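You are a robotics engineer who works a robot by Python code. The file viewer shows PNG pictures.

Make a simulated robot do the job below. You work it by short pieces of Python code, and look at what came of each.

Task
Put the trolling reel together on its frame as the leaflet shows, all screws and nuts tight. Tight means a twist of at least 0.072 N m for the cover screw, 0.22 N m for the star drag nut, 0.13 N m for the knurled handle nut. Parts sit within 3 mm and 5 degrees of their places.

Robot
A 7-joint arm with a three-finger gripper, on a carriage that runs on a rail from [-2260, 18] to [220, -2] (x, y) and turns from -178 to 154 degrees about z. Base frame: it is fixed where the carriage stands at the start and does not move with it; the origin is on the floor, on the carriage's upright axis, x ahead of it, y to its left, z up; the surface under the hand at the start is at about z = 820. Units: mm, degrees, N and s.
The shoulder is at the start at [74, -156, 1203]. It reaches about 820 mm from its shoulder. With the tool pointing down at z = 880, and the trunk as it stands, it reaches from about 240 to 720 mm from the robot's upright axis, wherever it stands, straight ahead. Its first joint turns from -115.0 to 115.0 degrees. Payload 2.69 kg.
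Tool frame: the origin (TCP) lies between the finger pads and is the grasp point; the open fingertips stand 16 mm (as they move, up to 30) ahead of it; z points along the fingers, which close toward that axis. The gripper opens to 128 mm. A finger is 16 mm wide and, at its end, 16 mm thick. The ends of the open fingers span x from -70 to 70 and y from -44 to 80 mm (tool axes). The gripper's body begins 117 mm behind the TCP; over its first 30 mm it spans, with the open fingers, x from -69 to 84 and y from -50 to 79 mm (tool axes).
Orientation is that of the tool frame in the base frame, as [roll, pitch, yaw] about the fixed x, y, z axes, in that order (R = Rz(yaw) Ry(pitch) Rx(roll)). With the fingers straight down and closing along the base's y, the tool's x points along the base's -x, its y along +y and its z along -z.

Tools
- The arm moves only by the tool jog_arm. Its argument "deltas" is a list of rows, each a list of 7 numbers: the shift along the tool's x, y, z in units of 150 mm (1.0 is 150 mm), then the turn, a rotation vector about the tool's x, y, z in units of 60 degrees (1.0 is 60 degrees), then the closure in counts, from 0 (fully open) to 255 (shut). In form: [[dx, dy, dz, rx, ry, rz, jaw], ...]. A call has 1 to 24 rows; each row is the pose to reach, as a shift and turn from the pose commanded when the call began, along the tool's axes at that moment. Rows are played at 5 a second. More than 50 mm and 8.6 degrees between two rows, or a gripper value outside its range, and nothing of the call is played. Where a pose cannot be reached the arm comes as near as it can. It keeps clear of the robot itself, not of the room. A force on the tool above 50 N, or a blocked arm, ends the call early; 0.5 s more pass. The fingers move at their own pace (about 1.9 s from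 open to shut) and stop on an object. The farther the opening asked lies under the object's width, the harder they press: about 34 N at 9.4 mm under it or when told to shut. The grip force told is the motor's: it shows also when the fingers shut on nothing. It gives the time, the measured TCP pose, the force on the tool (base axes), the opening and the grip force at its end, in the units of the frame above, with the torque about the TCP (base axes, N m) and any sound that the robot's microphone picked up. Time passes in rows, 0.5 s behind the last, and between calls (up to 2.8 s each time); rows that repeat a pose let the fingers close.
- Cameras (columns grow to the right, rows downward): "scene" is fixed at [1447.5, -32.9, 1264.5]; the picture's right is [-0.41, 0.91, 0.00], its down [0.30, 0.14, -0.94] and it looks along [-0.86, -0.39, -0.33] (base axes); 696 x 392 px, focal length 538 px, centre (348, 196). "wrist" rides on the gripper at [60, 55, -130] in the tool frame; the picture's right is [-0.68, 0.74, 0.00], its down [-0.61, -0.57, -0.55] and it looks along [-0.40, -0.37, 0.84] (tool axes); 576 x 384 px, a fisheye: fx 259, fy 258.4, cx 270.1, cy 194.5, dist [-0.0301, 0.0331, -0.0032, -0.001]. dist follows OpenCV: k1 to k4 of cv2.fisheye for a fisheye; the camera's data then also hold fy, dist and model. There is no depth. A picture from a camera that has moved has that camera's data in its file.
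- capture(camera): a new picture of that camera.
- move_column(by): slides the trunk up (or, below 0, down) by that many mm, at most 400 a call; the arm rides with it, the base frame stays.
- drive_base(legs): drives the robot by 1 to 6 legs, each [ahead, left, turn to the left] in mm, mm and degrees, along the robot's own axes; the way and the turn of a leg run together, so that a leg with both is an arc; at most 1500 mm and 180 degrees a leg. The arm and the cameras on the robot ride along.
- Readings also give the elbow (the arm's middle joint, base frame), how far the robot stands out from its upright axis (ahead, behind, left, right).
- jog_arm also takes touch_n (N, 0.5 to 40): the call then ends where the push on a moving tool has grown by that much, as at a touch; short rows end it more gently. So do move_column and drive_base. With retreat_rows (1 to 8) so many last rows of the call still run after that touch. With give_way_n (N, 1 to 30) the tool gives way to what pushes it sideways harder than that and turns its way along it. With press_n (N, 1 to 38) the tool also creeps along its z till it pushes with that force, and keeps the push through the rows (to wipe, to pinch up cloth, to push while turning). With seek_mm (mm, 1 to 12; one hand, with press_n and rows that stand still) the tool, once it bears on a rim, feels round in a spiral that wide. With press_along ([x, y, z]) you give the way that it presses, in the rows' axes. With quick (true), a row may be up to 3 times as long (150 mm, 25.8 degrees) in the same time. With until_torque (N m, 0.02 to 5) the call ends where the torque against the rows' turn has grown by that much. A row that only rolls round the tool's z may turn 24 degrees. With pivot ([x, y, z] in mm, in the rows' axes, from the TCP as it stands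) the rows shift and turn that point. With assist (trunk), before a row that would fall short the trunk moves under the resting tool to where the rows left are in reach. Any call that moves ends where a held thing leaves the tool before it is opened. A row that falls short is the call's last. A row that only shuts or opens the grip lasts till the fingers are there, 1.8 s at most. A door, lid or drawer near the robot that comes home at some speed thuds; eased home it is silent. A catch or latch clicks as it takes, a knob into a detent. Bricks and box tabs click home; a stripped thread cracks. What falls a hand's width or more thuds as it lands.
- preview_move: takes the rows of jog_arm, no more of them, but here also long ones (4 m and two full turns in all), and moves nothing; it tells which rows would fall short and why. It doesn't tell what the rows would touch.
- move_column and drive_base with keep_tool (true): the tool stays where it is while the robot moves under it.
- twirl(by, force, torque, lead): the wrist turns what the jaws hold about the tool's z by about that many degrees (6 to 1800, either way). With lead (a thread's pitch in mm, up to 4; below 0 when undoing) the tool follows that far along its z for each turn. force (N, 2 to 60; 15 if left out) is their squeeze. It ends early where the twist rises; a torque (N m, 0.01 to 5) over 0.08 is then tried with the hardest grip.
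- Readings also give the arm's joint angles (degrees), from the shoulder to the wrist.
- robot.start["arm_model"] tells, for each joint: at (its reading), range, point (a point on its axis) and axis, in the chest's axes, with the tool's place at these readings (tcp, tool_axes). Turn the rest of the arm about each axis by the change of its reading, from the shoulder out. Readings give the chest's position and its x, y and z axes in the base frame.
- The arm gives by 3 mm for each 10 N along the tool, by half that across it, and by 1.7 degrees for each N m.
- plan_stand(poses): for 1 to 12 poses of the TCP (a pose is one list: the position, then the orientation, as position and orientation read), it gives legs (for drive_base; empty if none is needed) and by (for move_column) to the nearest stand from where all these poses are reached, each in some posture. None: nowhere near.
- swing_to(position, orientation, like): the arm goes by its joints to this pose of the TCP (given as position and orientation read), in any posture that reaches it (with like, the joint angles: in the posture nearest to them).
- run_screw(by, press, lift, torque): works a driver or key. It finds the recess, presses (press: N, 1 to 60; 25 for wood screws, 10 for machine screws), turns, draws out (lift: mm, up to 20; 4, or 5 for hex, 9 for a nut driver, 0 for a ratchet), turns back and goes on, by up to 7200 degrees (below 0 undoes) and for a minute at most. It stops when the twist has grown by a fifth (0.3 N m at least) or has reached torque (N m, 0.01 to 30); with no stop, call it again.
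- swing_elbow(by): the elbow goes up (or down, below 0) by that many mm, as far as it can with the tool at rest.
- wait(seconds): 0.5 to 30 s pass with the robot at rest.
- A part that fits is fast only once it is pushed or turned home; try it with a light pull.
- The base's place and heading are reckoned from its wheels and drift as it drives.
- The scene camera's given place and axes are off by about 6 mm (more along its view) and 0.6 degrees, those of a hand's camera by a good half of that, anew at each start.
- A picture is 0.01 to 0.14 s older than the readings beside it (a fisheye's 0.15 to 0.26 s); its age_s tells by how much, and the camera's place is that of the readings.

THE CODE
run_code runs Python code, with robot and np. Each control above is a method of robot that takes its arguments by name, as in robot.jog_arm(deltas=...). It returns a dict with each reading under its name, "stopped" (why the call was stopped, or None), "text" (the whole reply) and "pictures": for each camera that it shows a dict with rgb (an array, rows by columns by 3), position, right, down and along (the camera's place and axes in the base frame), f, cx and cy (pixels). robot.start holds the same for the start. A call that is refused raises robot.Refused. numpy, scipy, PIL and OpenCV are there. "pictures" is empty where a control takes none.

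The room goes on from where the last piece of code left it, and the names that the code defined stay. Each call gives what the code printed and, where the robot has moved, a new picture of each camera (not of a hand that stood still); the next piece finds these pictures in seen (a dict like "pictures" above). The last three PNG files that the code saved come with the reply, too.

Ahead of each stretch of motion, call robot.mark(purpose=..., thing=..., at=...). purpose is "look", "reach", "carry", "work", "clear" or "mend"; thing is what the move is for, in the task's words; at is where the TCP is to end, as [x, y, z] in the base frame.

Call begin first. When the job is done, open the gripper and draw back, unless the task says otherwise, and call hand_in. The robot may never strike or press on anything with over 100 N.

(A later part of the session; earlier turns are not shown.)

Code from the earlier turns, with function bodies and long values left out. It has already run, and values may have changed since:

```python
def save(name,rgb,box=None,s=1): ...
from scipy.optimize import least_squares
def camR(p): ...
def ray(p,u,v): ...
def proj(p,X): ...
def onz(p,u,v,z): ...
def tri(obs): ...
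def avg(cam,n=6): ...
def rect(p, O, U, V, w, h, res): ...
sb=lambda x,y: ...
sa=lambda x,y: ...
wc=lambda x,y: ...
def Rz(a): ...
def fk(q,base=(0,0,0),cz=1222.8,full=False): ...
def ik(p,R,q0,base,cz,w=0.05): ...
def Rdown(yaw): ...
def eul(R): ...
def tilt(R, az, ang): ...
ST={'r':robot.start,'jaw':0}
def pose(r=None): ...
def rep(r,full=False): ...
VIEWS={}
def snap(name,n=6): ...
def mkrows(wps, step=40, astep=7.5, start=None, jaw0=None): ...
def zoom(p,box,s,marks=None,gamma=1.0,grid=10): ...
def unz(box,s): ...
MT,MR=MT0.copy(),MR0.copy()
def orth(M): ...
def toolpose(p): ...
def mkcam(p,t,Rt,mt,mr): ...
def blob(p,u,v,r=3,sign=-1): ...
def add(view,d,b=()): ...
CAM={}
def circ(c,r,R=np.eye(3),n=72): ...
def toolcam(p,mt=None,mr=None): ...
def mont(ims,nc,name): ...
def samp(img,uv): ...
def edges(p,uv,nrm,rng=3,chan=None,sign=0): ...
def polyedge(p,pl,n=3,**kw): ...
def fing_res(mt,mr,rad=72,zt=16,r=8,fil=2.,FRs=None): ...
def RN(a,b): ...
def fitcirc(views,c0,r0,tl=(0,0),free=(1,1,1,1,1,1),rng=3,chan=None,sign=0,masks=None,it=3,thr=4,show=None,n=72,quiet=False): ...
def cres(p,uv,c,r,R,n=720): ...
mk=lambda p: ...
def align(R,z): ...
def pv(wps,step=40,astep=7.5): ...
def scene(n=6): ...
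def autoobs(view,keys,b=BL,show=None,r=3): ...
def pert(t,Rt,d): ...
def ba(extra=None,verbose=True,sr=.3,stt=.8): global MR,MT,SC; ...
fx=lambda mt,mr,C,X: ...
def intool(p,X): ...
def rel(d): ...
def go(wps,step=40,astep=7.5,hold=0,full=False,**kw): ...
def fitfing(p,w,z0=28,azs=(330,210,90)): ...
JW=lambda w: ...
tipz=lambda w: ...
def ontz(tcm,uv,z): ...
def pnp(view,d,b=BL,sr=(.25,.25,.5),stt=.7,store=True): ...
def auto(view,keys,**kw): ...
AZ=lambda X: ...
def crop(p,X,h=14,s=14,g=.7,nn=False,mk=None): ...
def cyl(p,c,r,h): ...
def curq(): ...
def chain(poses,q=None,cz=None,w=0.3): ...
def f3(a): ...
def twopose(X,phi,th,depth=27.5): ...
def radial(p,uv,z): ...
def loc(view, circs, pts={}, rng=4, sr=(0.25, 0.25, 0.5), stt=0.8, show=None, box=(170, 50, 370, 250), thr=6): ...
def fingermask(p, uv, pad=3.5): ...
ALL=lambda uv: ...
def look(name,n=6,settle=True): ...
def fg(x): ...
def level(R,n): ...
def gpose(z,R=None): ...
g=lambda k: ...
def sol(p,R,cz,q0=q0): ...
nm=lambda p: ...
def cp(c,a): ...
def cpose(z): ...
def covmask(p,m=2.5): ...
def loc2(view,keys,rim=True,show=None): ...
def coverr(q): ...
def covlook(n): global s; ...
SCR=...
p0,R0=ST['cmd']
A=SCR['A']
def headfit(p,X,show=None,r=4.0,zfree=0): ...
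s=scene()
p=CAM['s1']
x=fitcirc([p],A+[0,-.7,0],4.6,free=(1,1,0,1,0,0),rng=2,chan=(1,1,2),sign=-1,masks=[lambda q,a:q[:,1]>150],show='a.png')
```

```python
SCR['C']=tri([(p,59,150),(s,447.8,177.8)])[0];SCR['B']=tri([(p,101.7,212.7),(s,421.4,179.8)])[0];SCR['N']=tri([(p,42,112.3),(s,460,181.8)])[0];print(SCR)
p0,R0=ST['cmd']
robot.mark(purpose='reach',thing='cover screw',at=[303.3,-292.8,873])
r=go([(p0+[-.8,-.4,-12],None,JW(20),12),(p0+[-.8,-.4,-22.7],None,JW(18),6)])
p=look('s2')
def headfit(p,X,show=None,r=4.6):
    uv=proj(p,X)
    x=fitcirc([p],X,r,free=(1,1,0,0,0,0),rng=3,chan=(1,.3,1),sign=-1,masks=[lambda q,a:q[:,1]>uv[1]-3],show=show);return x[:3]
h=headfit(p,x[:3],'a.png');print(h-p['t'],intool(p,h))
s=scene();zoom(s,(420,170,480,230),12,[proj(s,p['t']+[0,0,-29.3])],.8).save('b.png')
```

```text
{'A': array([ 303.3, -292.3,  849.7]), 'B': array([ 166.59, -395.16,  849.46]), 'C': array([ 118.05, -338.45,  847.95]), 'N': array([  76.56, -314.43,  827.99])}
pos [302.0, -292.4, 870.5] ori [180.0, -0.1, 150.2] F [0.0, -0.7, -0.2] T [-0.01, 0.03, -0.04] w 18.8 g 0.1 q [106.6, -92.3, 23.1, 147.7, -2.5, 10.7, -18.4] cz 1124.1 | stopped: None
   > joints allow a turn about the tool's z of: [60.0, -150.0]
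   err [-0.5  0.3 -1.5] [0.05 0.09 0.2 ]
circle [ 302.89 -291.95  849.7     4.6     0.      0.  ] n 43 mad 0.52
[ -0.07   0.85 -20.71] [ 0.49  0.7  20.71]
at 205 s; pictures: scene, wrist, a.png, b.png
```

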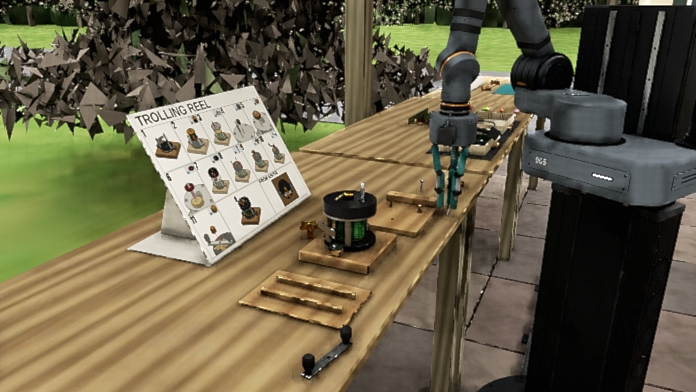

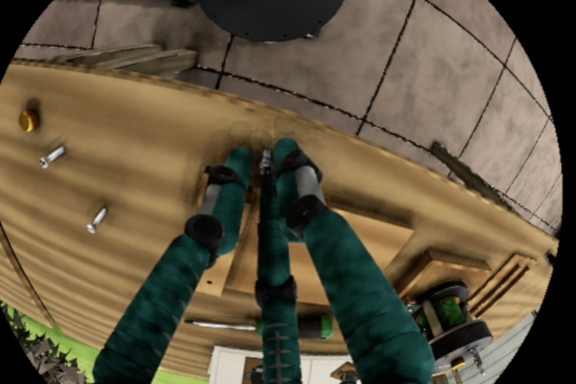

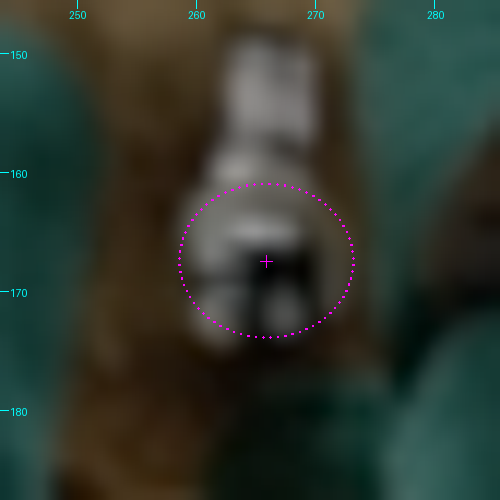

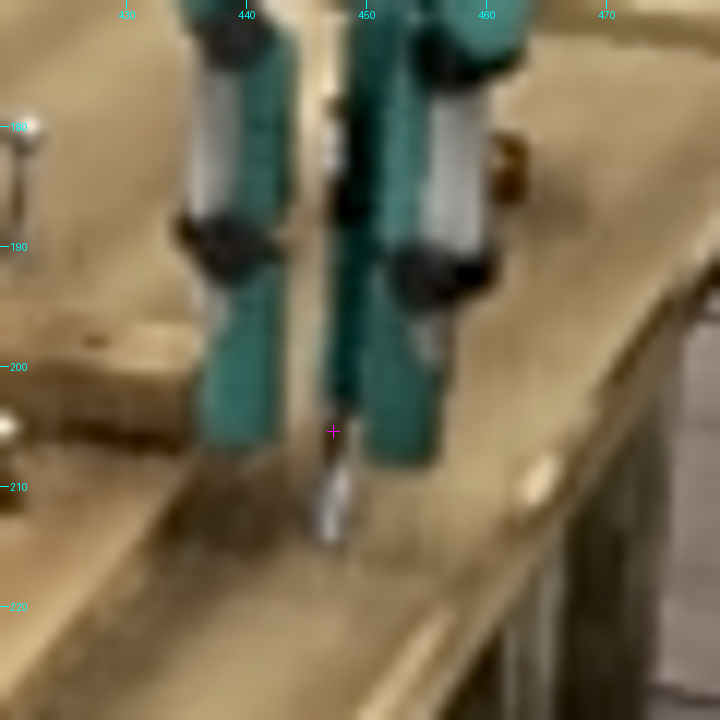

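```python
p0,R0=ST['cmd']
r=go([(p0+[0,.6,1.8],None,JW(14.5)),(None,None,JW(14.5)),(None,None,JW(2))],hold=2)
p=look('s3');print(ST['r']['mean force'],ST['r']['gripper_width'],ST['r']['grasp_force'])
zoom(p,(235,130,295,190),14,[proj(p,p['t']+p['Rtool']@[0,0,z]) for z in (23,52.4)],.5).save('a.png')
s=scene();zoom(s,(420,170,480,230),12,[proj(s,p['t']+[0,0,-28.5])],.8).save('b.png')
```

```text
pos [301.6, -292.2, 872.4] ori [180.0, 0.0, 150.2] F [-0.3, 0.8, -0.2] T [0.0, -0.02, 0.0] w 8.1 g 24.3 q [106.9, -92.5, 22.4, 147.8, -2.6, 11.2, -18.6] cz 1124.1 | stopped: None
   > mean force: [-0.24, -0.15, 0.15]
   > joints allow a turn about the tool's z of: [50.0, -150.0]
   err [-0.9 -0.1 -1.4] [0.  0.  0.2]
[0.14, -0.24, -0.22] 8.1 24.3
at 207 s; pictures: scene, wrist, a.png, b.png
```

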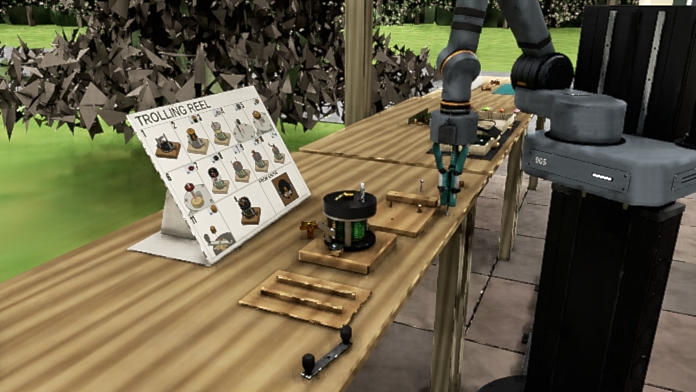

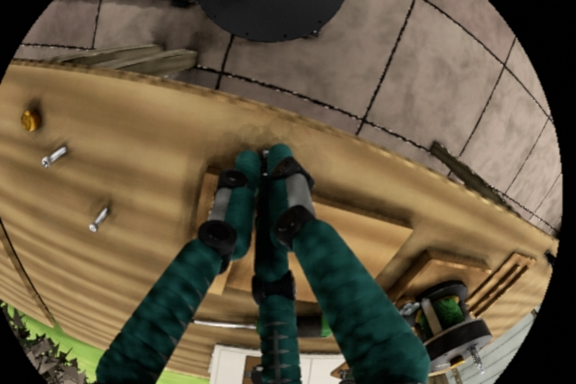

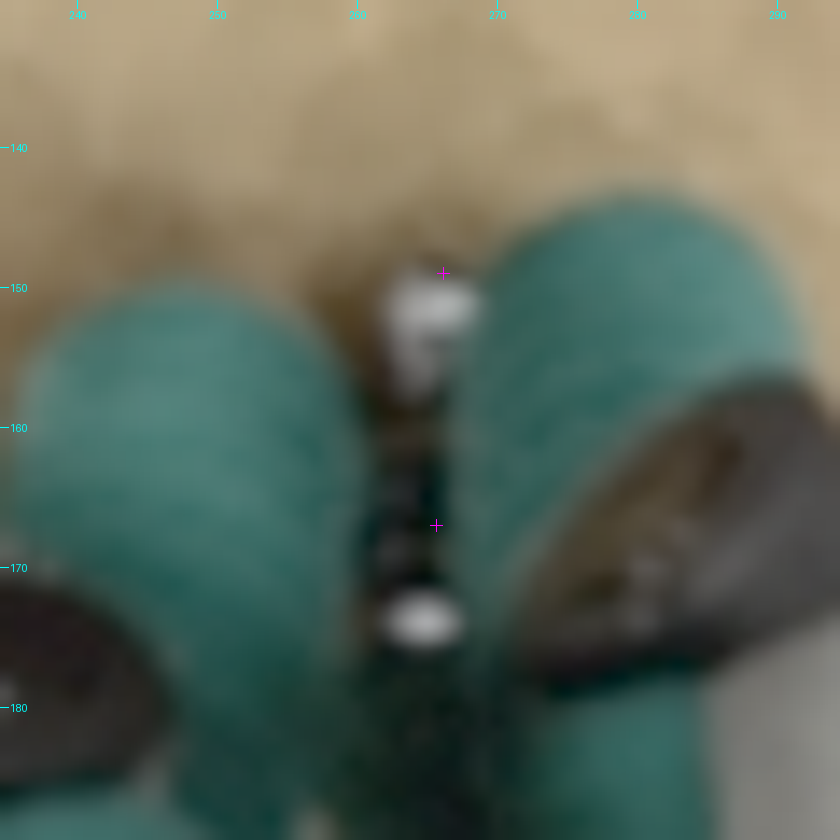

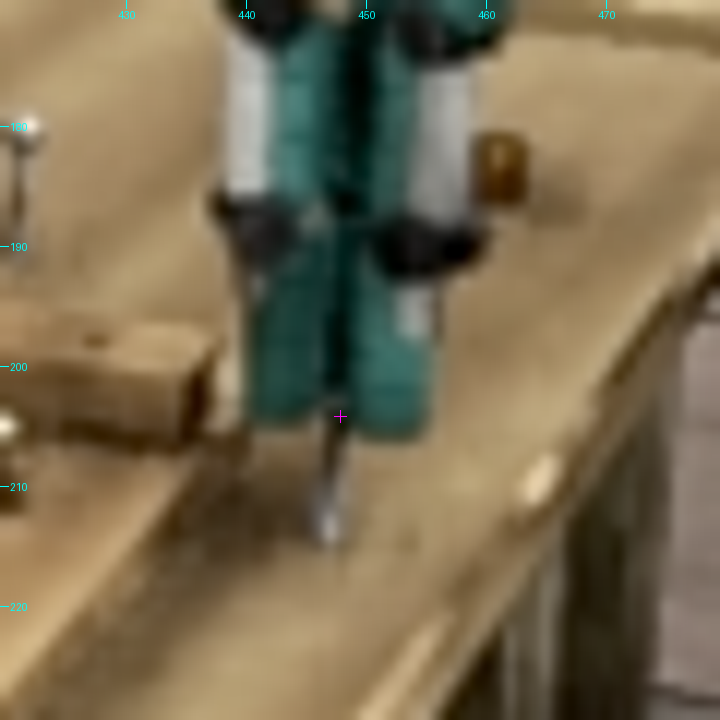

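```python
HOLE={'A':np.array([537.2,-399.8,929.4]),'B':np.array([617.4,-400.8,929.4]),'C':np.array([576.6,-457.3,929.4])}
robot.mark(purpose='carry',thing='cover screw',at=[617.4,-400.8,962])
p0,R0=ST['cmd'];Hh=HOLE['B']
r=go([(p0+[0,0,15],None,None,15),([325,-300,935],Rdown(152),None),([430,-335,1000],Rdown(160),None,45),([560,-378,1032],Rdown(170),None,45),([608,-397,1022],Rdown(174),None,25),(Hh+[0,0,60],Rdown(174),None,18)])
p=look('s4')
zoom(p,(190,80,340,230),6,[proj(p,Hh),proj(p,p['t']+p['Rtool']@[0,0,52.3])],.6).save('a.png')
s=scene();zoom(s,(320,160,380,220),14,[proj(s,p['t']+[0,0,-52.3]),proj(s,Hh)],.6).save('b.png')
```

```text
pos [613.3, -401.2, 987.8] ori [-179.9, 0.0, 174.0] F [0.1, -0.6, 0.5] T [0.0, 0.0, -0.02] w 8.1 g 24.5 q [63.2, -63.9, 34.8, 82.4, -20.6, 73.9, -45.1] cz 1126.4 | stopped: None
   > joints allow a turn about the tool's z of: [220.0, -120.0]
   err [-4.1 -0.4 -1.6] [-0.1   0.01  0.  ]
at 211 s; pictures: scene, wrist, a.png, b.png
```

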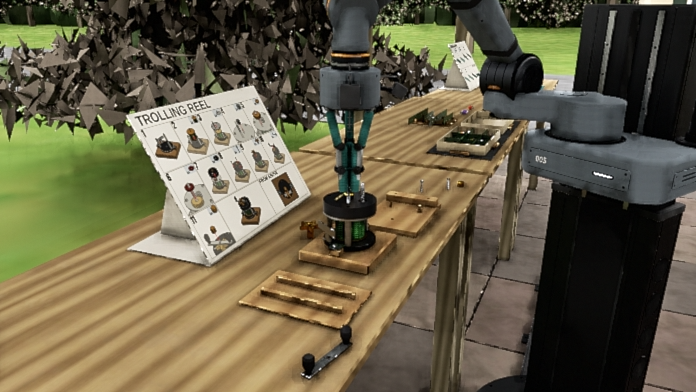

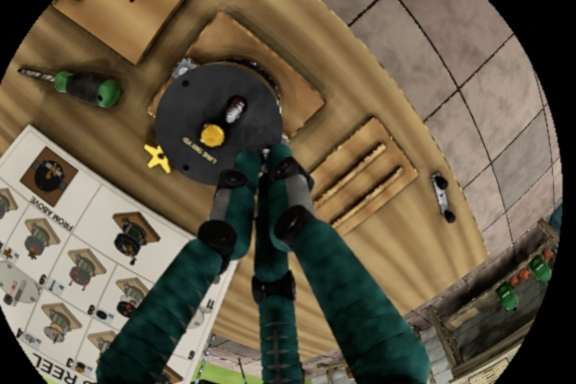

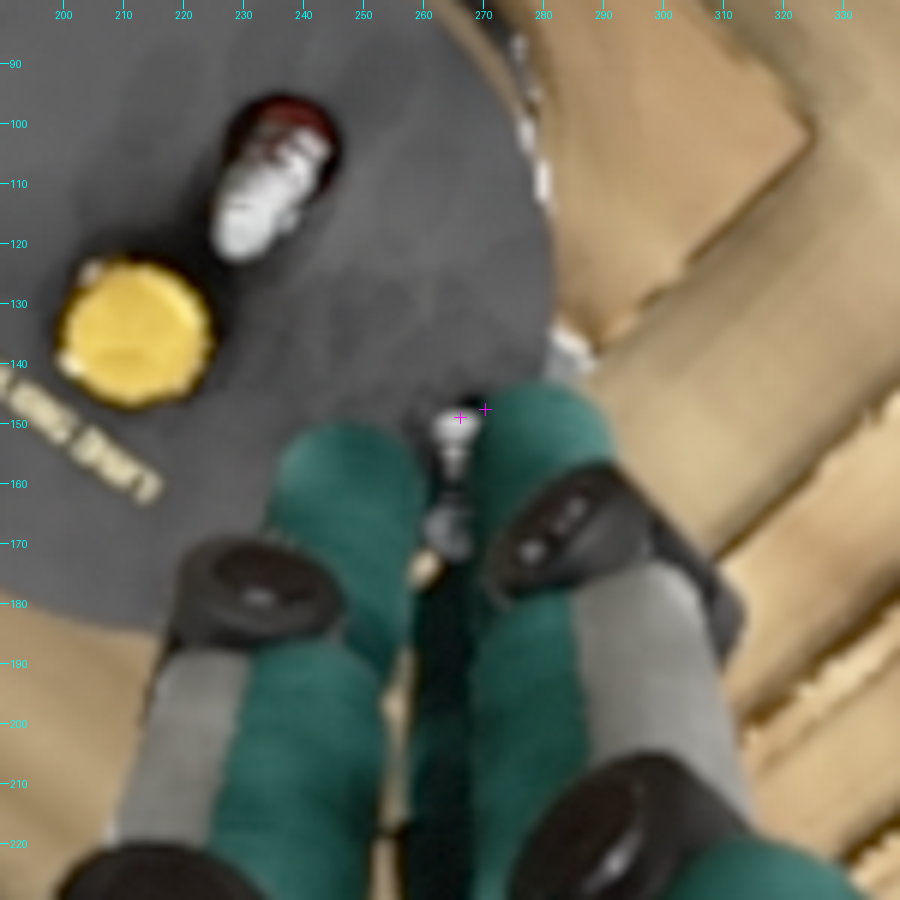

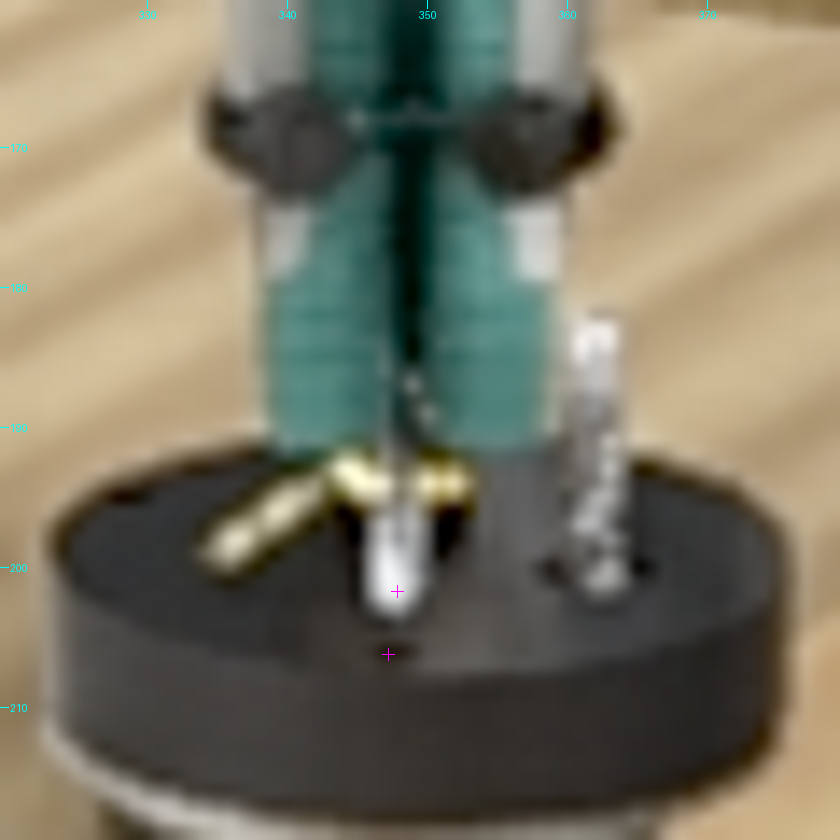

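```python
CV=np.array([577.3,-414.8,929.4])
azs={'A':159.25,'B':19.25,'C':-90.75}
HOLE={k:CV+42.65*f3(a) for k,a in azs.items()};SH=CV+25.1*f3(89.2)
print(HOLE,SH)
def locc(view,show=None,holes='ABC',rng=4):
    p=CAM[view];pts={}
    for k in holes:
        uv=proj(p,HOLE[k])
        if not fingermask(p,uv[None])[0] and np.linalg.norm(uv-[266,158])>14: pts[k]=(HOLE[k],np.array(blob(VIEWS[view],*uv)),.35)
    return loc(view,[(CV,50.1,ALL)],pts,show=show,box=(140,40,340,220),rng=rng)
q=locc('s4',show='a.png')
T=toolcam(VIEWS['s4'])
tip=onz(T,265.5,149.7,52.4);print('tip in tool',tip)
def tiperr(q,k,tip):
    X=q['t']+q['Rtool']@tip;print('tip',X.round(2),'need',(HOLE[k]-X).round(2));return HOLE[k]-X
d=tiperr(q,'B',tip)
print(proj(s,q['t']+q['Rtool']@tip),proj(s,HOLE['B']),blob(s,347.6,206))
```

```text
{'A': array([ 537.42, -399.69,  929.4 ]), 'B': array([ 617.57, -400.74,  929.4 ]), 'C': array([ 576.74, -457.45,  929.4 ])} [ 577.65 -389.7   929.4 ]
loc s4 true [ 614.8  -401.59  986.73] [-179.97    0.35  173.77] bias [ 1.21 -0.25 -2.16] [ 0.08 -0.22 -0.32] edges [(63, np.float64(0.47))] {'A': [1.2, -1.2], 'C': [0.5, 0.0]}
tip in tool [-0.05 -0.75 52.4 ]
tip [ 615.09 -402.4   934.33] need [ 2.47  1.66 -4.93]
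[347.   203.13] [347.28 206.29] (np.float64(346.8295759104525), np.float64(205.14772189815545))
at 211 s; pictures: a.png
```

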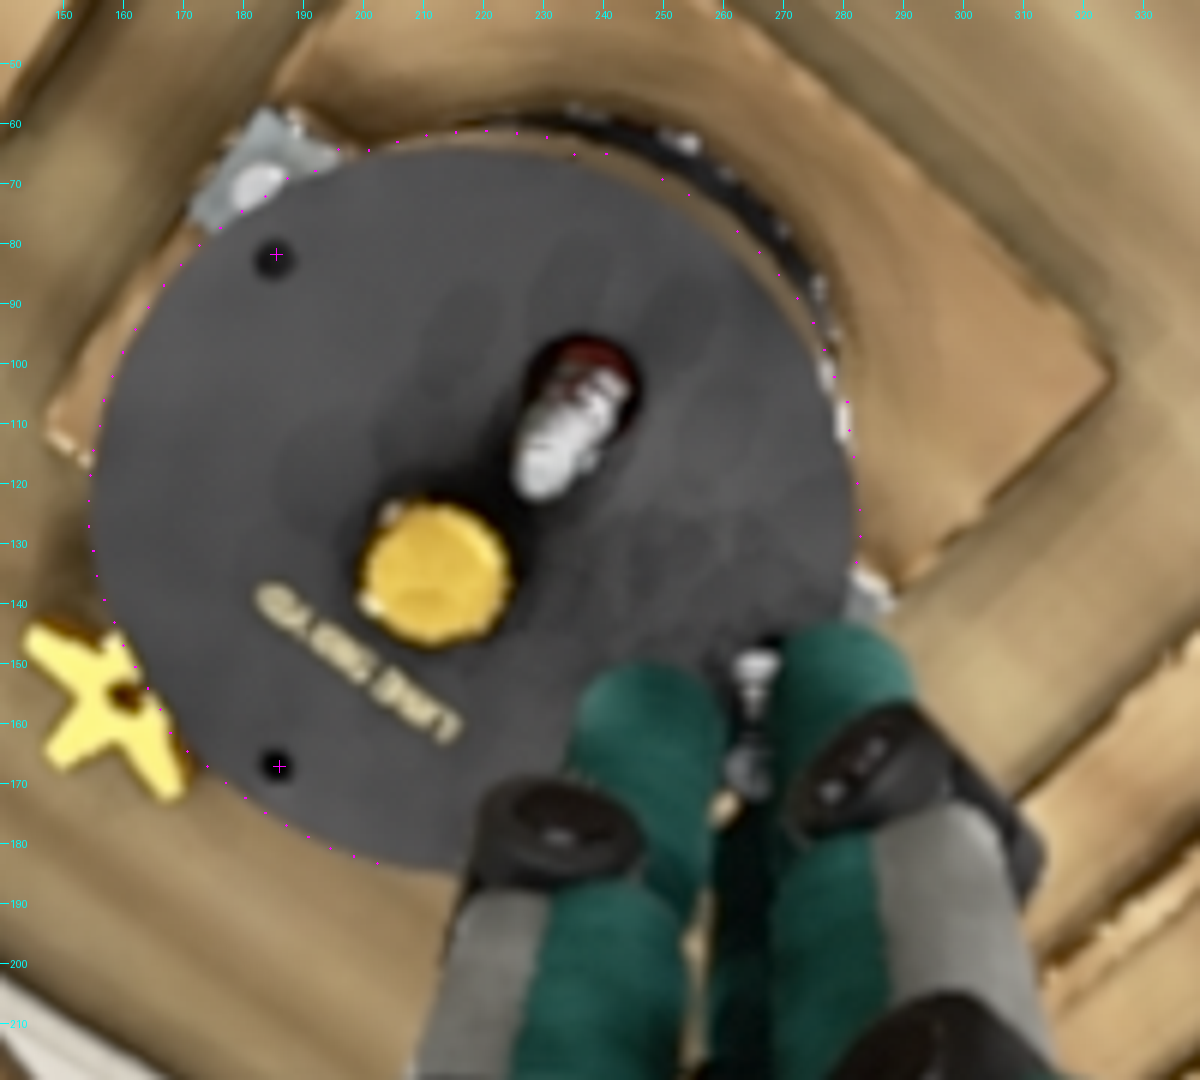

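```python
def locc(view,show=None,holes='ABC',rng=4,sr=(.2,.2,.4),stt=1.2,extra={}):
    p=VIEWS[view];t0,R0=toolpose(p);x=np.zeros(6);pts=dict(extra)
    def cam(x):
        t,R=pert(t0,R0,x);q=mkcam(p,t,R,MT,MR);q['t']=t;q['Rtool']=R;return q
    rgb=p['rgb'].astype(float);chro=np.clip((rgb[...,0]-rgb[...,2])/(rgb.sum(2)+30),0,.10)*600
    pc=dict(p);pc['rgb']=np.dstack([chro]*3)
    for it,rg in enumerate((rng,2.5,1.5,1.2)):
        q=cam(x)
        if it:
            for k in holes:
                uv=proj(q,HOLE[k])
                if not fingermask(q,uv[None])[0] and np.linalg.norm(uv-[266,158])>14: pts[k]=(HOLE[k],np.array(blob(p,*uv)),.25)
        X=circ(CV,50.1,n=120);uv=proj(q,X);t=np.roll(uv,-1,0)-np.roll(uv,1,0);nr=np.c_[t[:,1],-t[:,0]];nr/=np.linalg.norm(nr,axis=1)[:,None]
        if ((uv-uv.mean(0))*nr).sum()<0: nr=-nr
        if it<2: e,m=edges(pc,uv,nr,rg,(1,0,0),1)
        else: e,m=edges(p,uv,nr,rg)
        ok=(m>4)&~fingermask(q,e);X,e,nr=X[ok],e[ok],nr[ok]
        def f(y):
            q=cam(y)
            return np.concatenate([y/np.r_[[stt]*3,sr],((proj(q,X)-e)*nr).sum(1)/.9]+[(proj(q,v[0])-v[1])/v[2] for v in pts.values()])
        s_=least_squares(f,x,loss='soft_l1',f_scale=.6);x=s_.x
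    q=cam(x);CAM[view]=q
    print('loc',view,'true',q['t'].round(2),np.round(eul(q['Rtool']),2),'bias',(q['t']-t0).round(2),x[3:].round(2),'edges',len(e),np.median(abs(((proj(q,X)-e)*nr).sum(1))).round(2),{k:(proj(q,v[0])-v[1]).round(1).tolist() for k,v in pts.items()})
    if show:
        m=proj(q,CV).astype(int);zoom(q,(m[0]-100,m[1]-90,m[0]+100,m[1]+90),5,[e]+[proj(q,h) for h in HOLE.values()]+[proj(q,circ(SH,7.5,n=30))],.6).save(show)
    return q
q=locc('s4',show='a.png')
d=tiperr(q,'B',tip)
print(proj(s,q['t']+q['Rtool']@tip),proj(s,HOLE['B']))
zoom(q,(250,135,285,175),22,[proj(q,circ(HOLE['B'],2.65,n=30)),proj(q,circ(q['t']+q['Rtool']@tip,2.2,n=16))],.6,grid=5).save('b.png')
```

```text
loc s4 true [ 615.01 -399.99  988.77] [-179.95    0.25  173.81] bias [ 1.41  1.35 -0.12] [ 0.07 -0.11 -0.28] edges 88 0.13 {'A': [0.8, -0.1], 'C': [0.2, 0.0]}
tip [ 615.2  -400.81  936.37] need [ 2.36  0.07 -6.97]
[347.79 202.2 ] [347.28 206.29]
at 211 s; pictures: a.png, b.png
```

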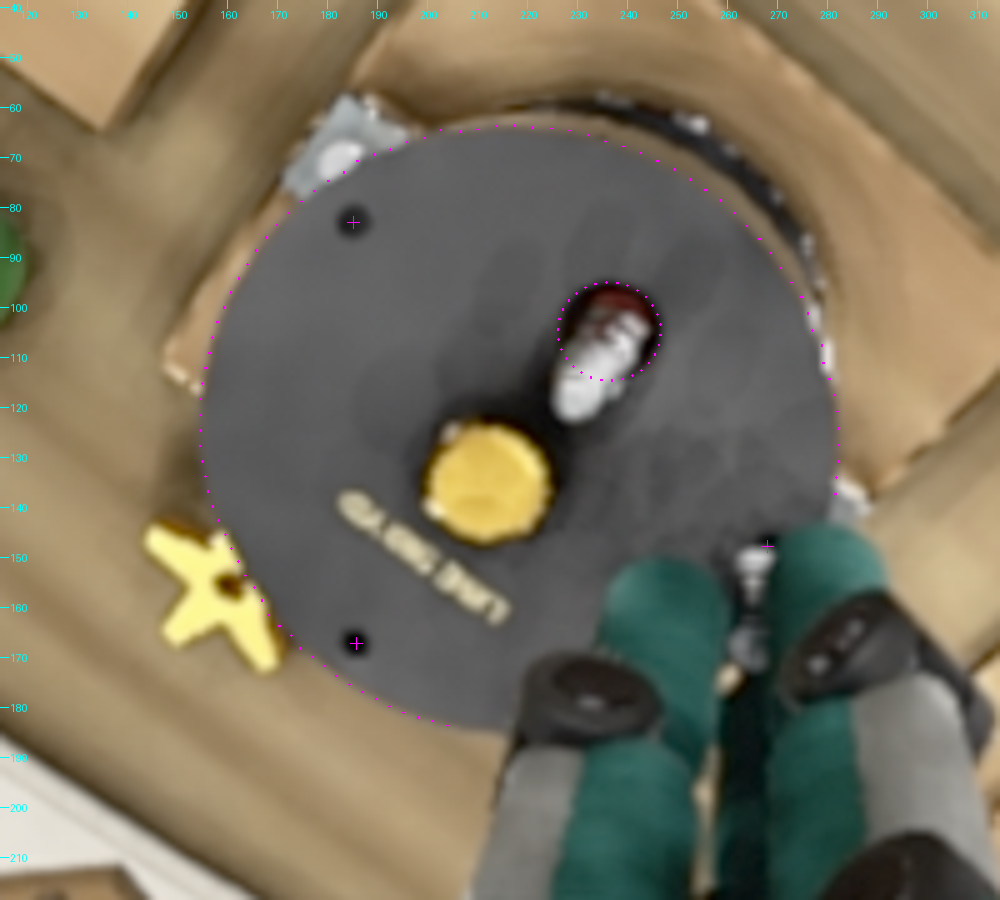

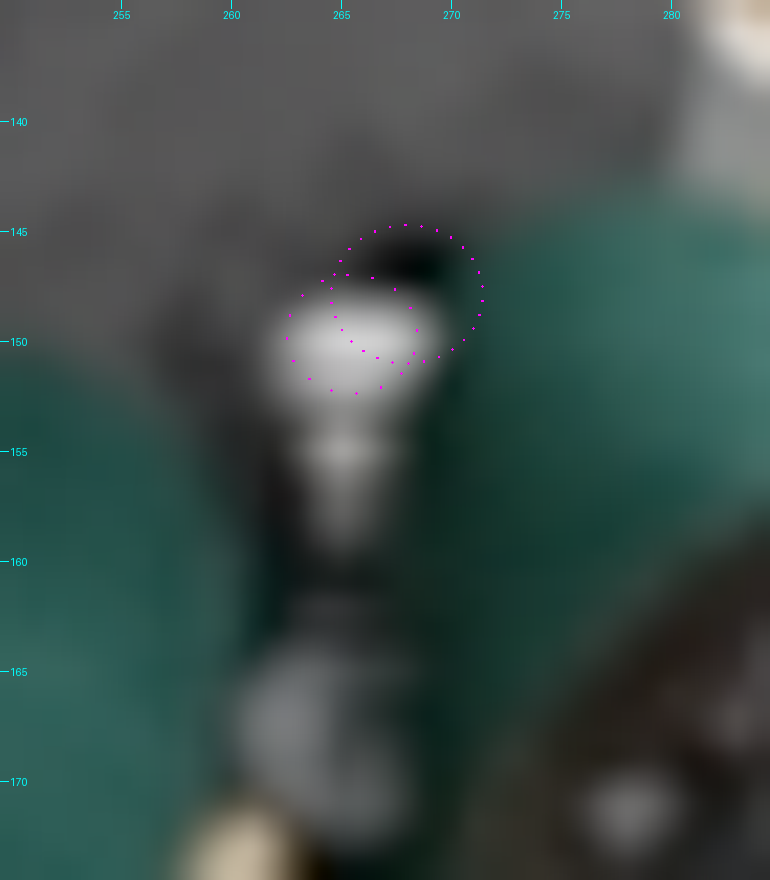

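```python
p0,R0=ST['cmd'];d=np.array([2.4,.55,0])
r=go([(p0+d+[0,0,-2],None,None),(p0+d+[0,0,-4],None,None),(p0+d+[0,0,-10],None,None,1.2),(p0+d+[0,0,-29],None,None,2.5)],touch_n=2.5)
def scrlook(n,k):
    global s
    p=look(n);print('F',ST['r']['mean force'],'w',ST['r']['gripper_width'])
    q=locc(n);d=tiperr(q,k,tip)
    a=zoom(q,(245,130,290,180),16,[proj(q,circ(HOLE[k],2.65,n=30)),proj(q,circ(q['t']+q['Rtool']@tip,2.2,n=16))],.6,grid=5)
    s=scene();u,v=proj(s,HOLE[k]).astype(int)
    b=zoom(s,(u-22,v-35,u+23,v+15),16,[proj(s,HOLE[k])],.6,grid=5)
    mont([a,b],2,'a.png')
    return q,d
q,d=scrlook('s5','B')
```

```text
pos [618.7, -400.3, 981.5] ori [-179.8, 0.1, 174.1] F [-0.2, -0.4, -0.1] T [0.0, -0.02, 0.02] w 8.6 g 24.7 q [62.8, -63.7, 35.8, 82.2, -20.3, 72.9, -44.5] cz 1126.3 | stopped: stopped in row 7: the force on the tool changed by as much as was asked; the commanded pose now lies on the row's line, as far along as the tool got
   > joints allow a turn about the tool's z of: [210.0, -120.0]
   > stopped in row 7: the force on the tool changed by as much as was asked; the commanded pose now lies on the row's line, as far along as the tool got
   err [-1.1 -0.1  0. ] [-0.21 -0.08  0.1 ]
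F [-0.05, 0.06, 0.31] w 8.6
loc s5 true [ 619.55 -400.15  982.05] [-179.87    0.18  173.86] bias [ 0.86  0.38 -0.03] [ 0.04 -0.08 -0.22] edges 90 0.16 {'A': [0.9, -0.0], 'C': [0.1, 0.0]}
tip [ 619.67 -401.05  929.66] need [-2.1   0.31 -0.26]
at 213 s; pictures: scene, wrist, a.png
```

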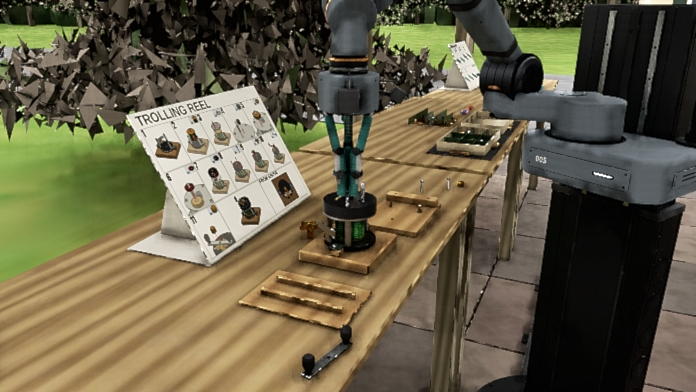

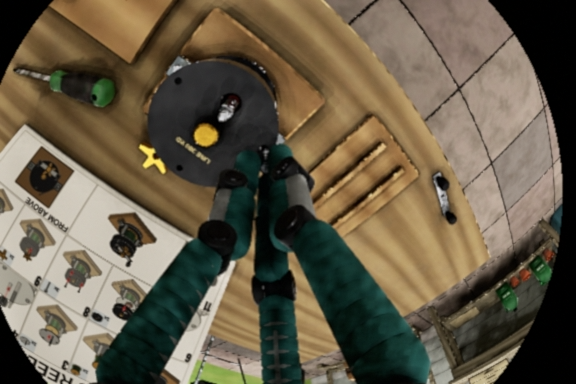

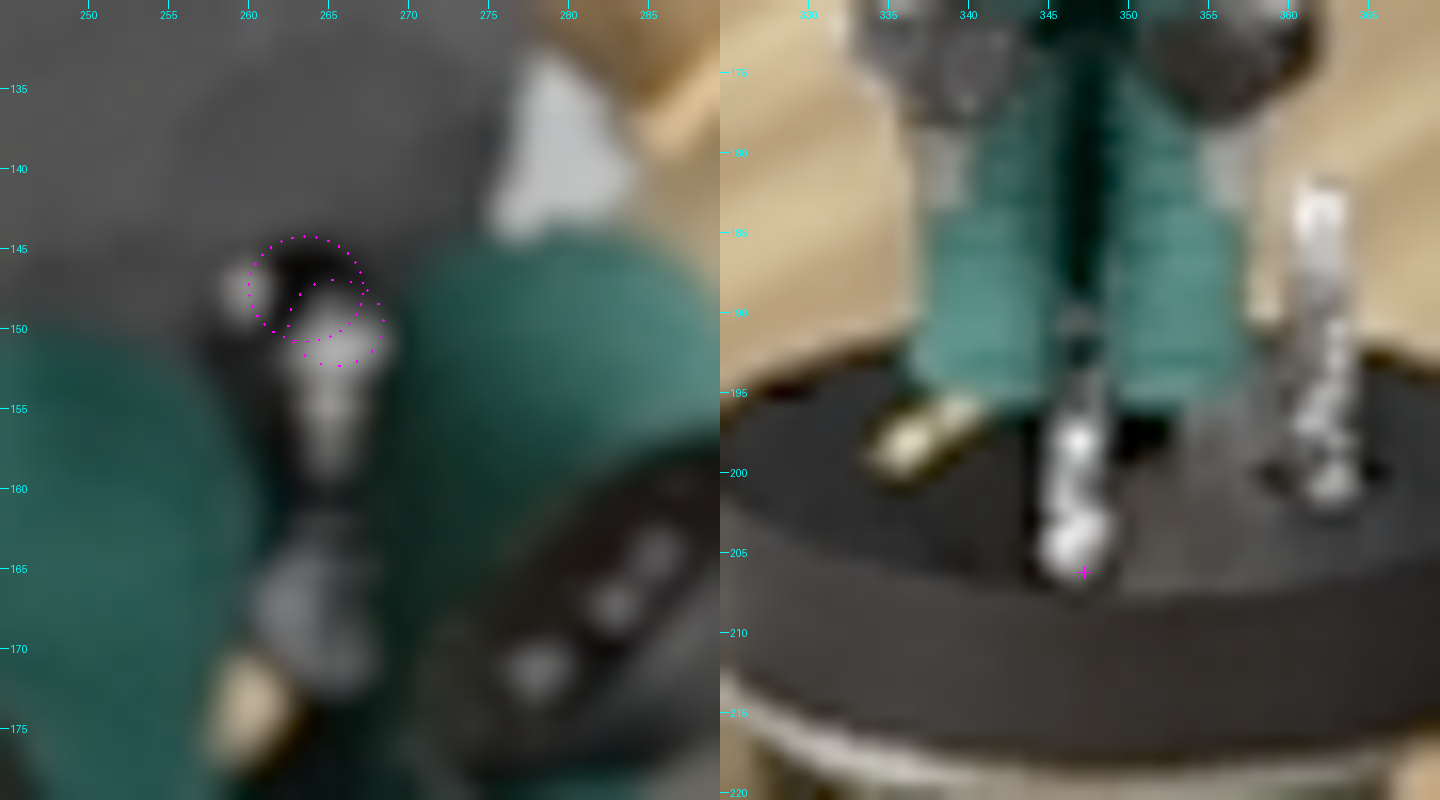

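```python
p0,R0=ST['cmd'];d=np.array([-2.1,.8,0])
r=go([(p0+d*.5+[0,0,.4],None,None),(p0+d+[0,0,.4],None,None,.6)],hold=6,press_n=2)
q,d=scrlook('s6','B')
```

```text
pos [616.8, -400.5, 981.4] ori [-179.8, 0.1, 174.2] F [0.7, -0.3, 3.9] T [0.01, -0.06, 0.0] w 8.6 g 24.7 q [63.2, -64.1, 35.6, 82.7, -20.1, 72.4, -44.4] cz 1126.4 | stopped: None
   > mean force: [0.76, -0.04, 2.56]
   > joints allow a turn about the tool's z of: [210.0, -120.0]
   err [-0.9 -1.1  0.6] [-0.21 -0.08  0.2 ]
F [0.57, -0.32, 2.45] w 8.6
loc s6 true [ 618.14 -399.21  981.82] [-179.94    0.2   173.85] bias [0.73 1.25 0.29] [ 0.06 -0.07 -0.3 ] edges 88 0.15 {'A': [0.1, -0.1], 'C': [0.1, -0.0]}
tip [ 618.29 -400.04  929.42] need [-0.72 -0.7  -0.02]
at 216 s; pictures: scene, wrist, a.png
```

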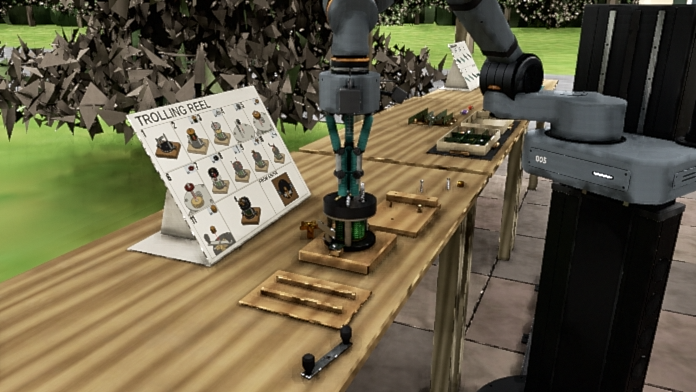

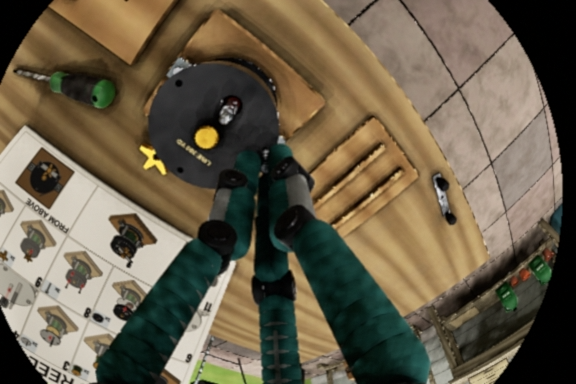

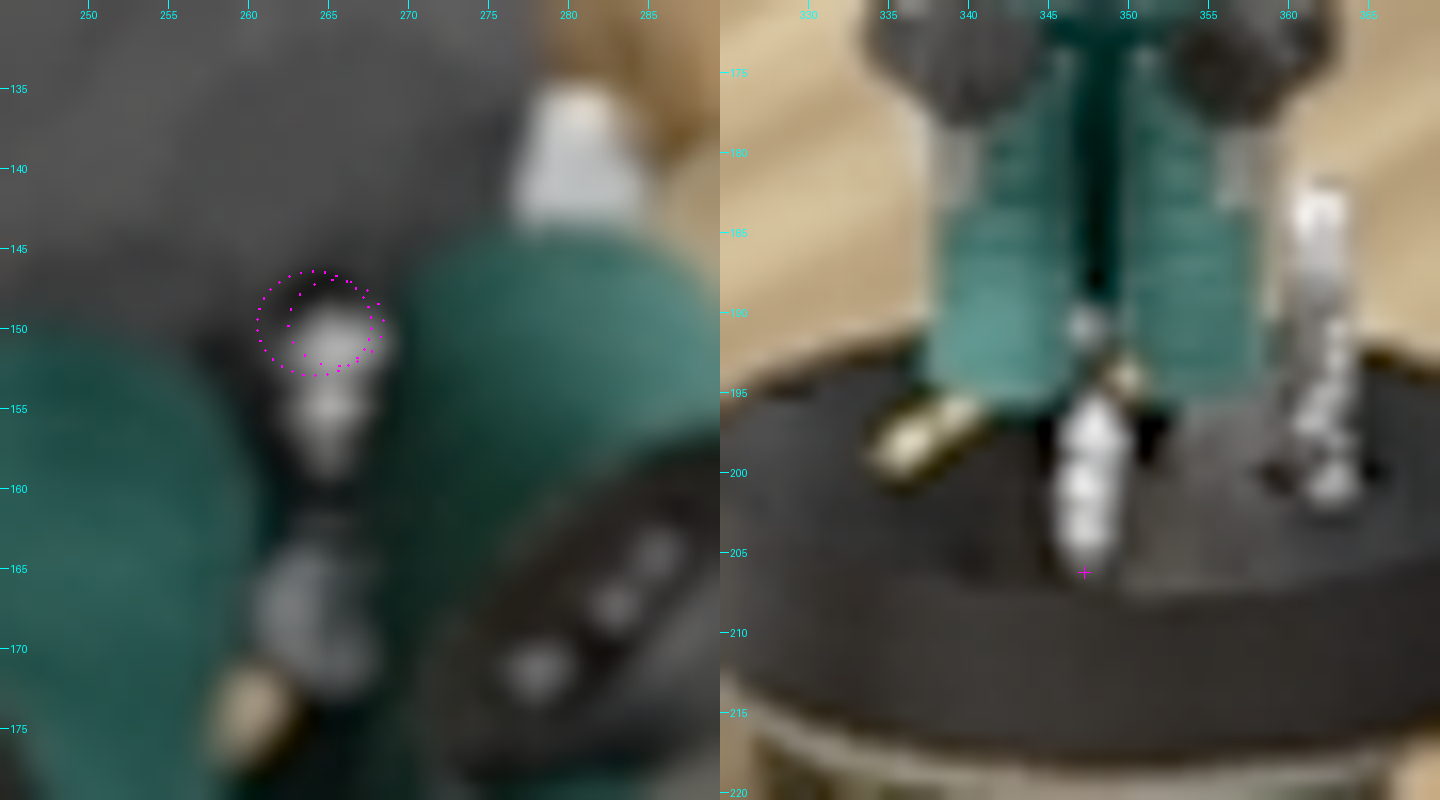

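```python
p0,R0=ST['cmd'];d=np.array([-1.15,-.15,0])
r=go([(p0+d,None,None,.4)],hold=6,press_n=2.5)
q,d=scrlook('s7','B')
```

```text
pos [614.1, -399.0, 973.6] ori [-179.9, 0.0, 174.2] F [-1.0, -0.3, 0.1] T [0.01, 0.01, 0.02] w 8.6 g 23.9 q [63.7, -64.7, 36.1, 83.6, -19.6, 70.8, -43.8] cz 1126.3 | stopped: None
   > mean force: [0.12, -0.1, -0.25]
   > joints allow a turn about the tool's z of: [210.0, -120.0]
   err [-2.4  0.6  0.8] [-0.1   0.01  0.2 ]
F [0.29, 0.57, 0.0] w 8.6
loc s7 true [ 615.83 -399.11  974.56] [-179.89    0.19  173.84] bias [1.56 0.88 0.38] [ 0.07 -0.12 -0.26] edges 85 0.15 {'A': [-0.0, -0.1], 'C': [0.0, -0.2]}
tip [ 615.96 -399.98  922.16] need [ 1.6  -0.76  7.24]
at 219 s; pictures: scene, wrist, a.png
```

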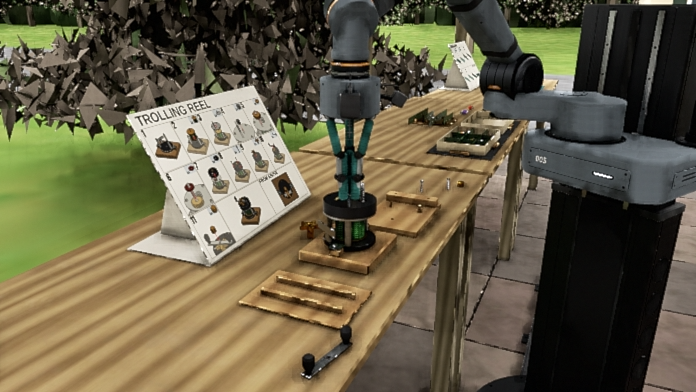

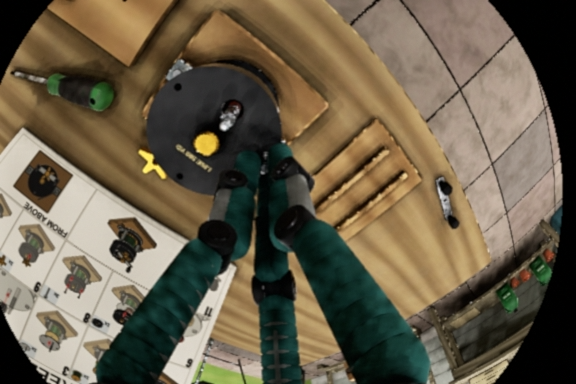

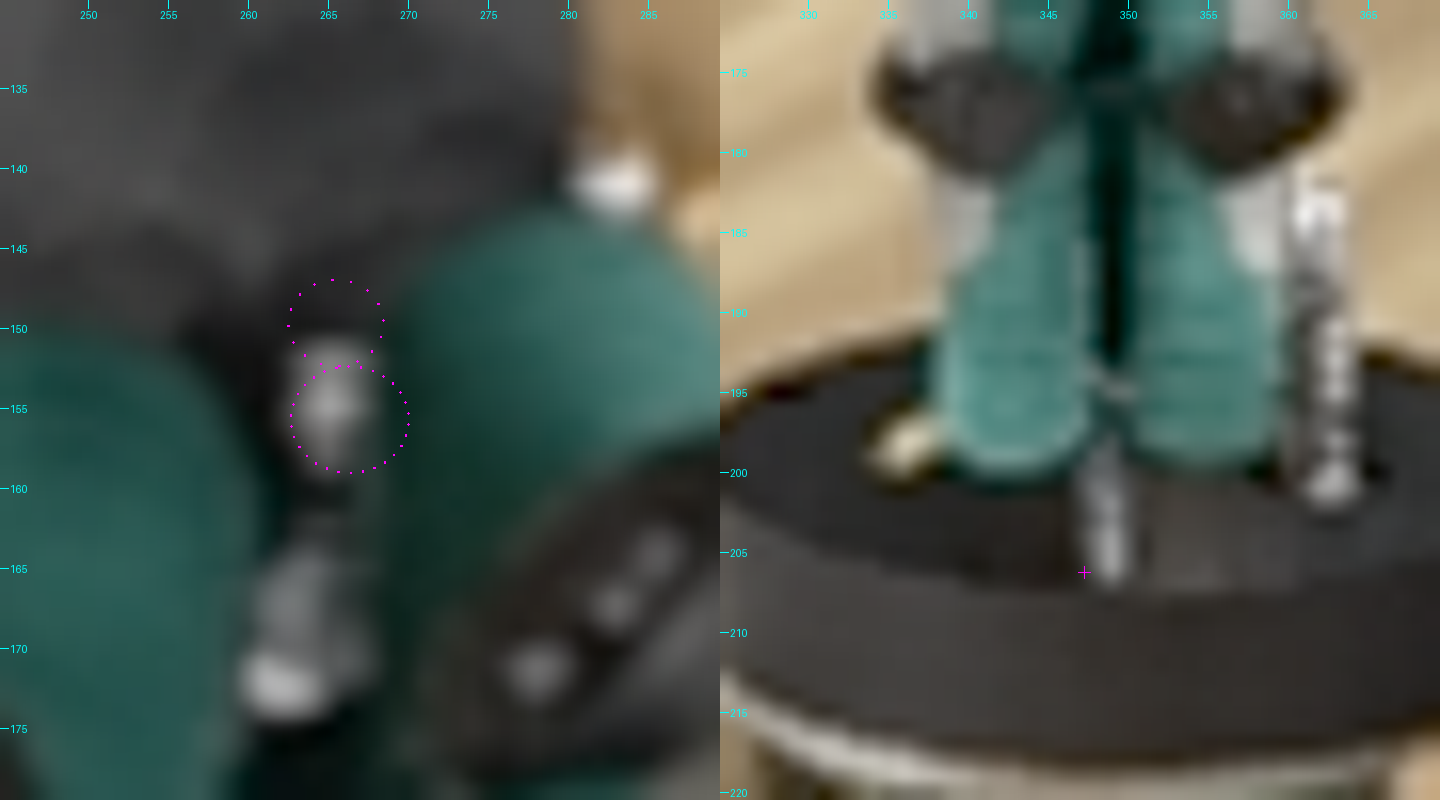

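```python
p0,R0=ST['cmd'];d=np.array([1.1,-.55,0])
r=go([(p0+d+[0,0,-2],None,None),(p0+d+[0,0,-9],None,None,2.5),(p0+d+[0,0,-15],None,None,1.2)],touch_n=3)
q,d=scrlook('s8','B')
```

```text
pos [616.6, -401.2, 958.2] ori [-179.9, 0.0, 174.2] F [0.4, -1.2, 0.3] T [0.02, -0.02, -0.02] w 8.6 g 24.8 q [64.1, -65.1, 37.8, 84.2, -18.6, 67.9, -42.8] cz 1126.3 | stopped: stopped in row 9: the force on the tool changed by as much as was asked; the commanded pose now lies on the row's line, as far along as the tool got
   > joints allow a turn about the tool's z of: [210.0, -120.0]
   > stopped in row 9: the force on the tool changed by as much as was asked; the commanded pose now lies on the row's line, as far along as the tool got
   err [-1.  -1.1  0. ] [-0.1   0.01  0.2 ]
F [0.41, -1.11, -0.18] w 8.6
loc s8 true [ 617.43 -400.48  959.48] [-179.93    0.24  173.03] bias [1.42 0.49 1.26] [-0.01 -0.09 -1.06] edges 84 0.08 {'A': [0.2, -0.7], 'C': [0.7, -0.0]}
tip [ 617.6  -401.32  907.08] need [-0.03  0.58 22.32]
at 222 s; pictures: scene, wrist, a.png
```

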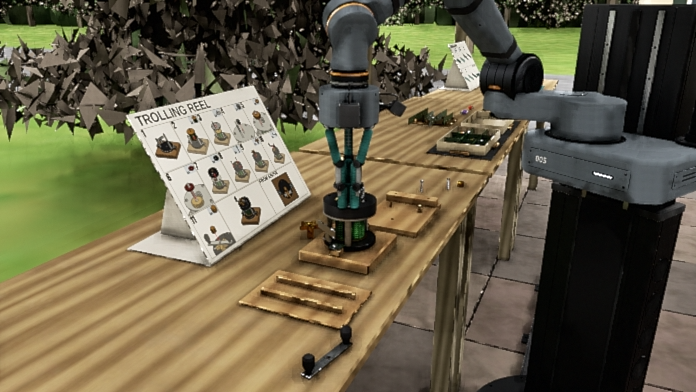

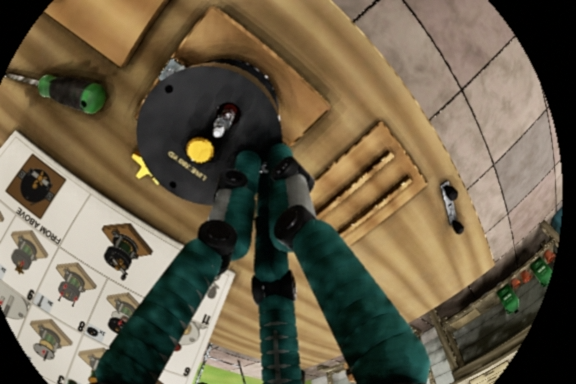

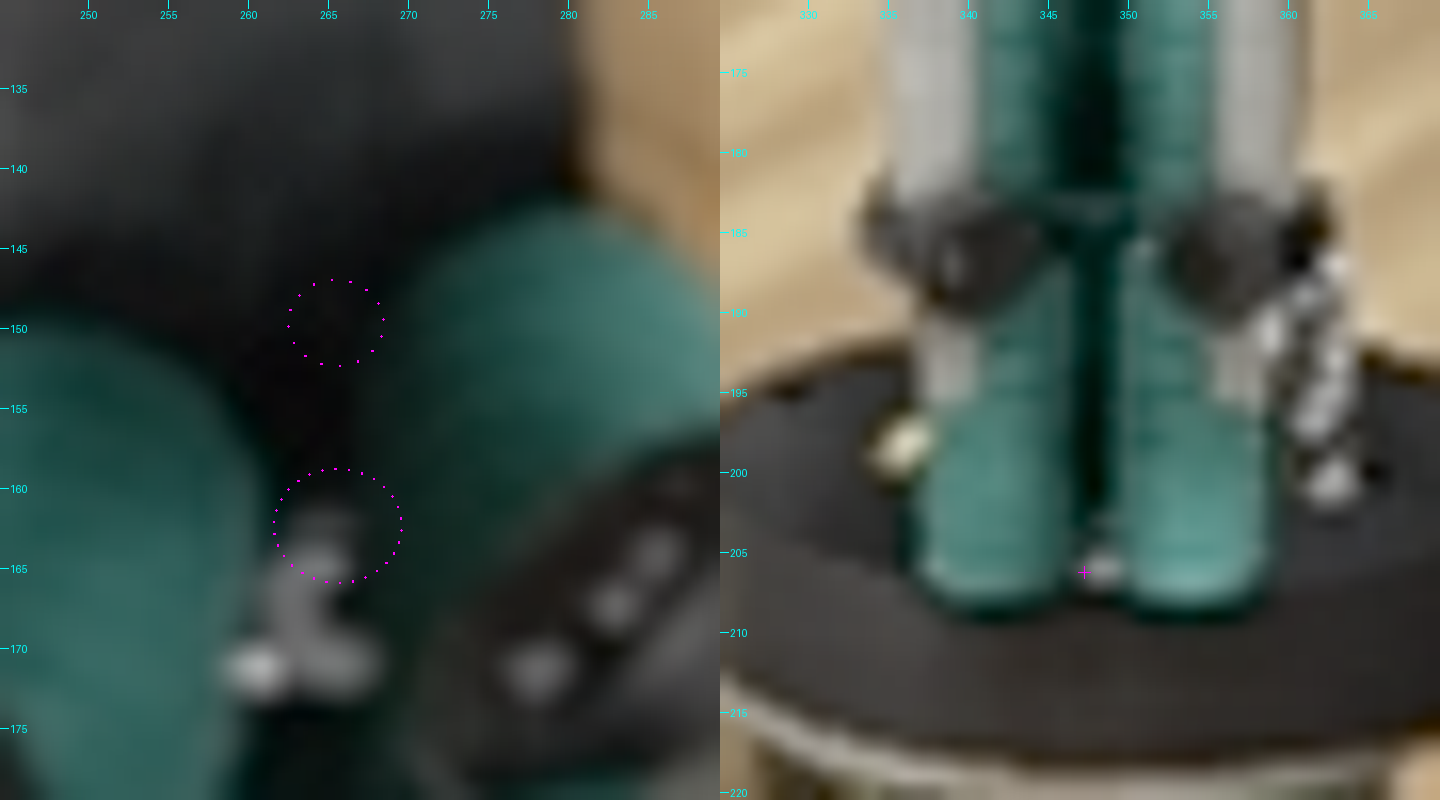

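```python
robot.mark(purpose='work',thing='cover screw',at=[617.4,-400.7,958.5])
r=robot.twirl(by=1080,force=15,torque=0.12,lead=0.1)
rep(r,True)
q,d=scrlook('s9','B')
```

```text
time_s: 276.2
position: [616.4, -402.3, 956.2]
orientation: [-179.8, -0.4, -7.0]
wrist_force: [-0.4, 0.0, -0.6]
mean force: [0.31, -0.14, 0.29]
torque: [-0.02, 0.01, 0.03]
gripper_width: 14.8
grasp_force: 0.0
joint angles: [8.7, 9.9, 25.7, 107.2, -14.0, 54.7, 122.3]
elbow: [487.7, -251.5, 1370.5]
trunk travel left (down, up): [-744.0, 246.0]
robot x, y, heading: [216.2, -1.2, -31.2]
stands out: [651.0, 2372.0, 232.0, 1476.0]
chest position: [215.2, -2.3, 1126.4]
chest axes: [[0.8559, -0.5171, 0.0], [0.5171, 0.8559, 0.0001], [-0.0001, -0.0001, 1.0]]
fingers rolled: 1080.0
strokes: 7
F [0.22, 0.12, 0.25] w 14.8
loc s9 true [ 618.02 -400.8   959.02] [-179.79   -0.41   -6.91] bias [ 1.64 -0.43  1.45] [-0.03 -0.02  0.06] edges 71 0.1 {'C': [0.8, -0.5]}
tip [ 618.45 -399.9   906.62] need [-0.89 -0.84 22.78]
at 277 s; pictures: scene, wrist, a.png
```

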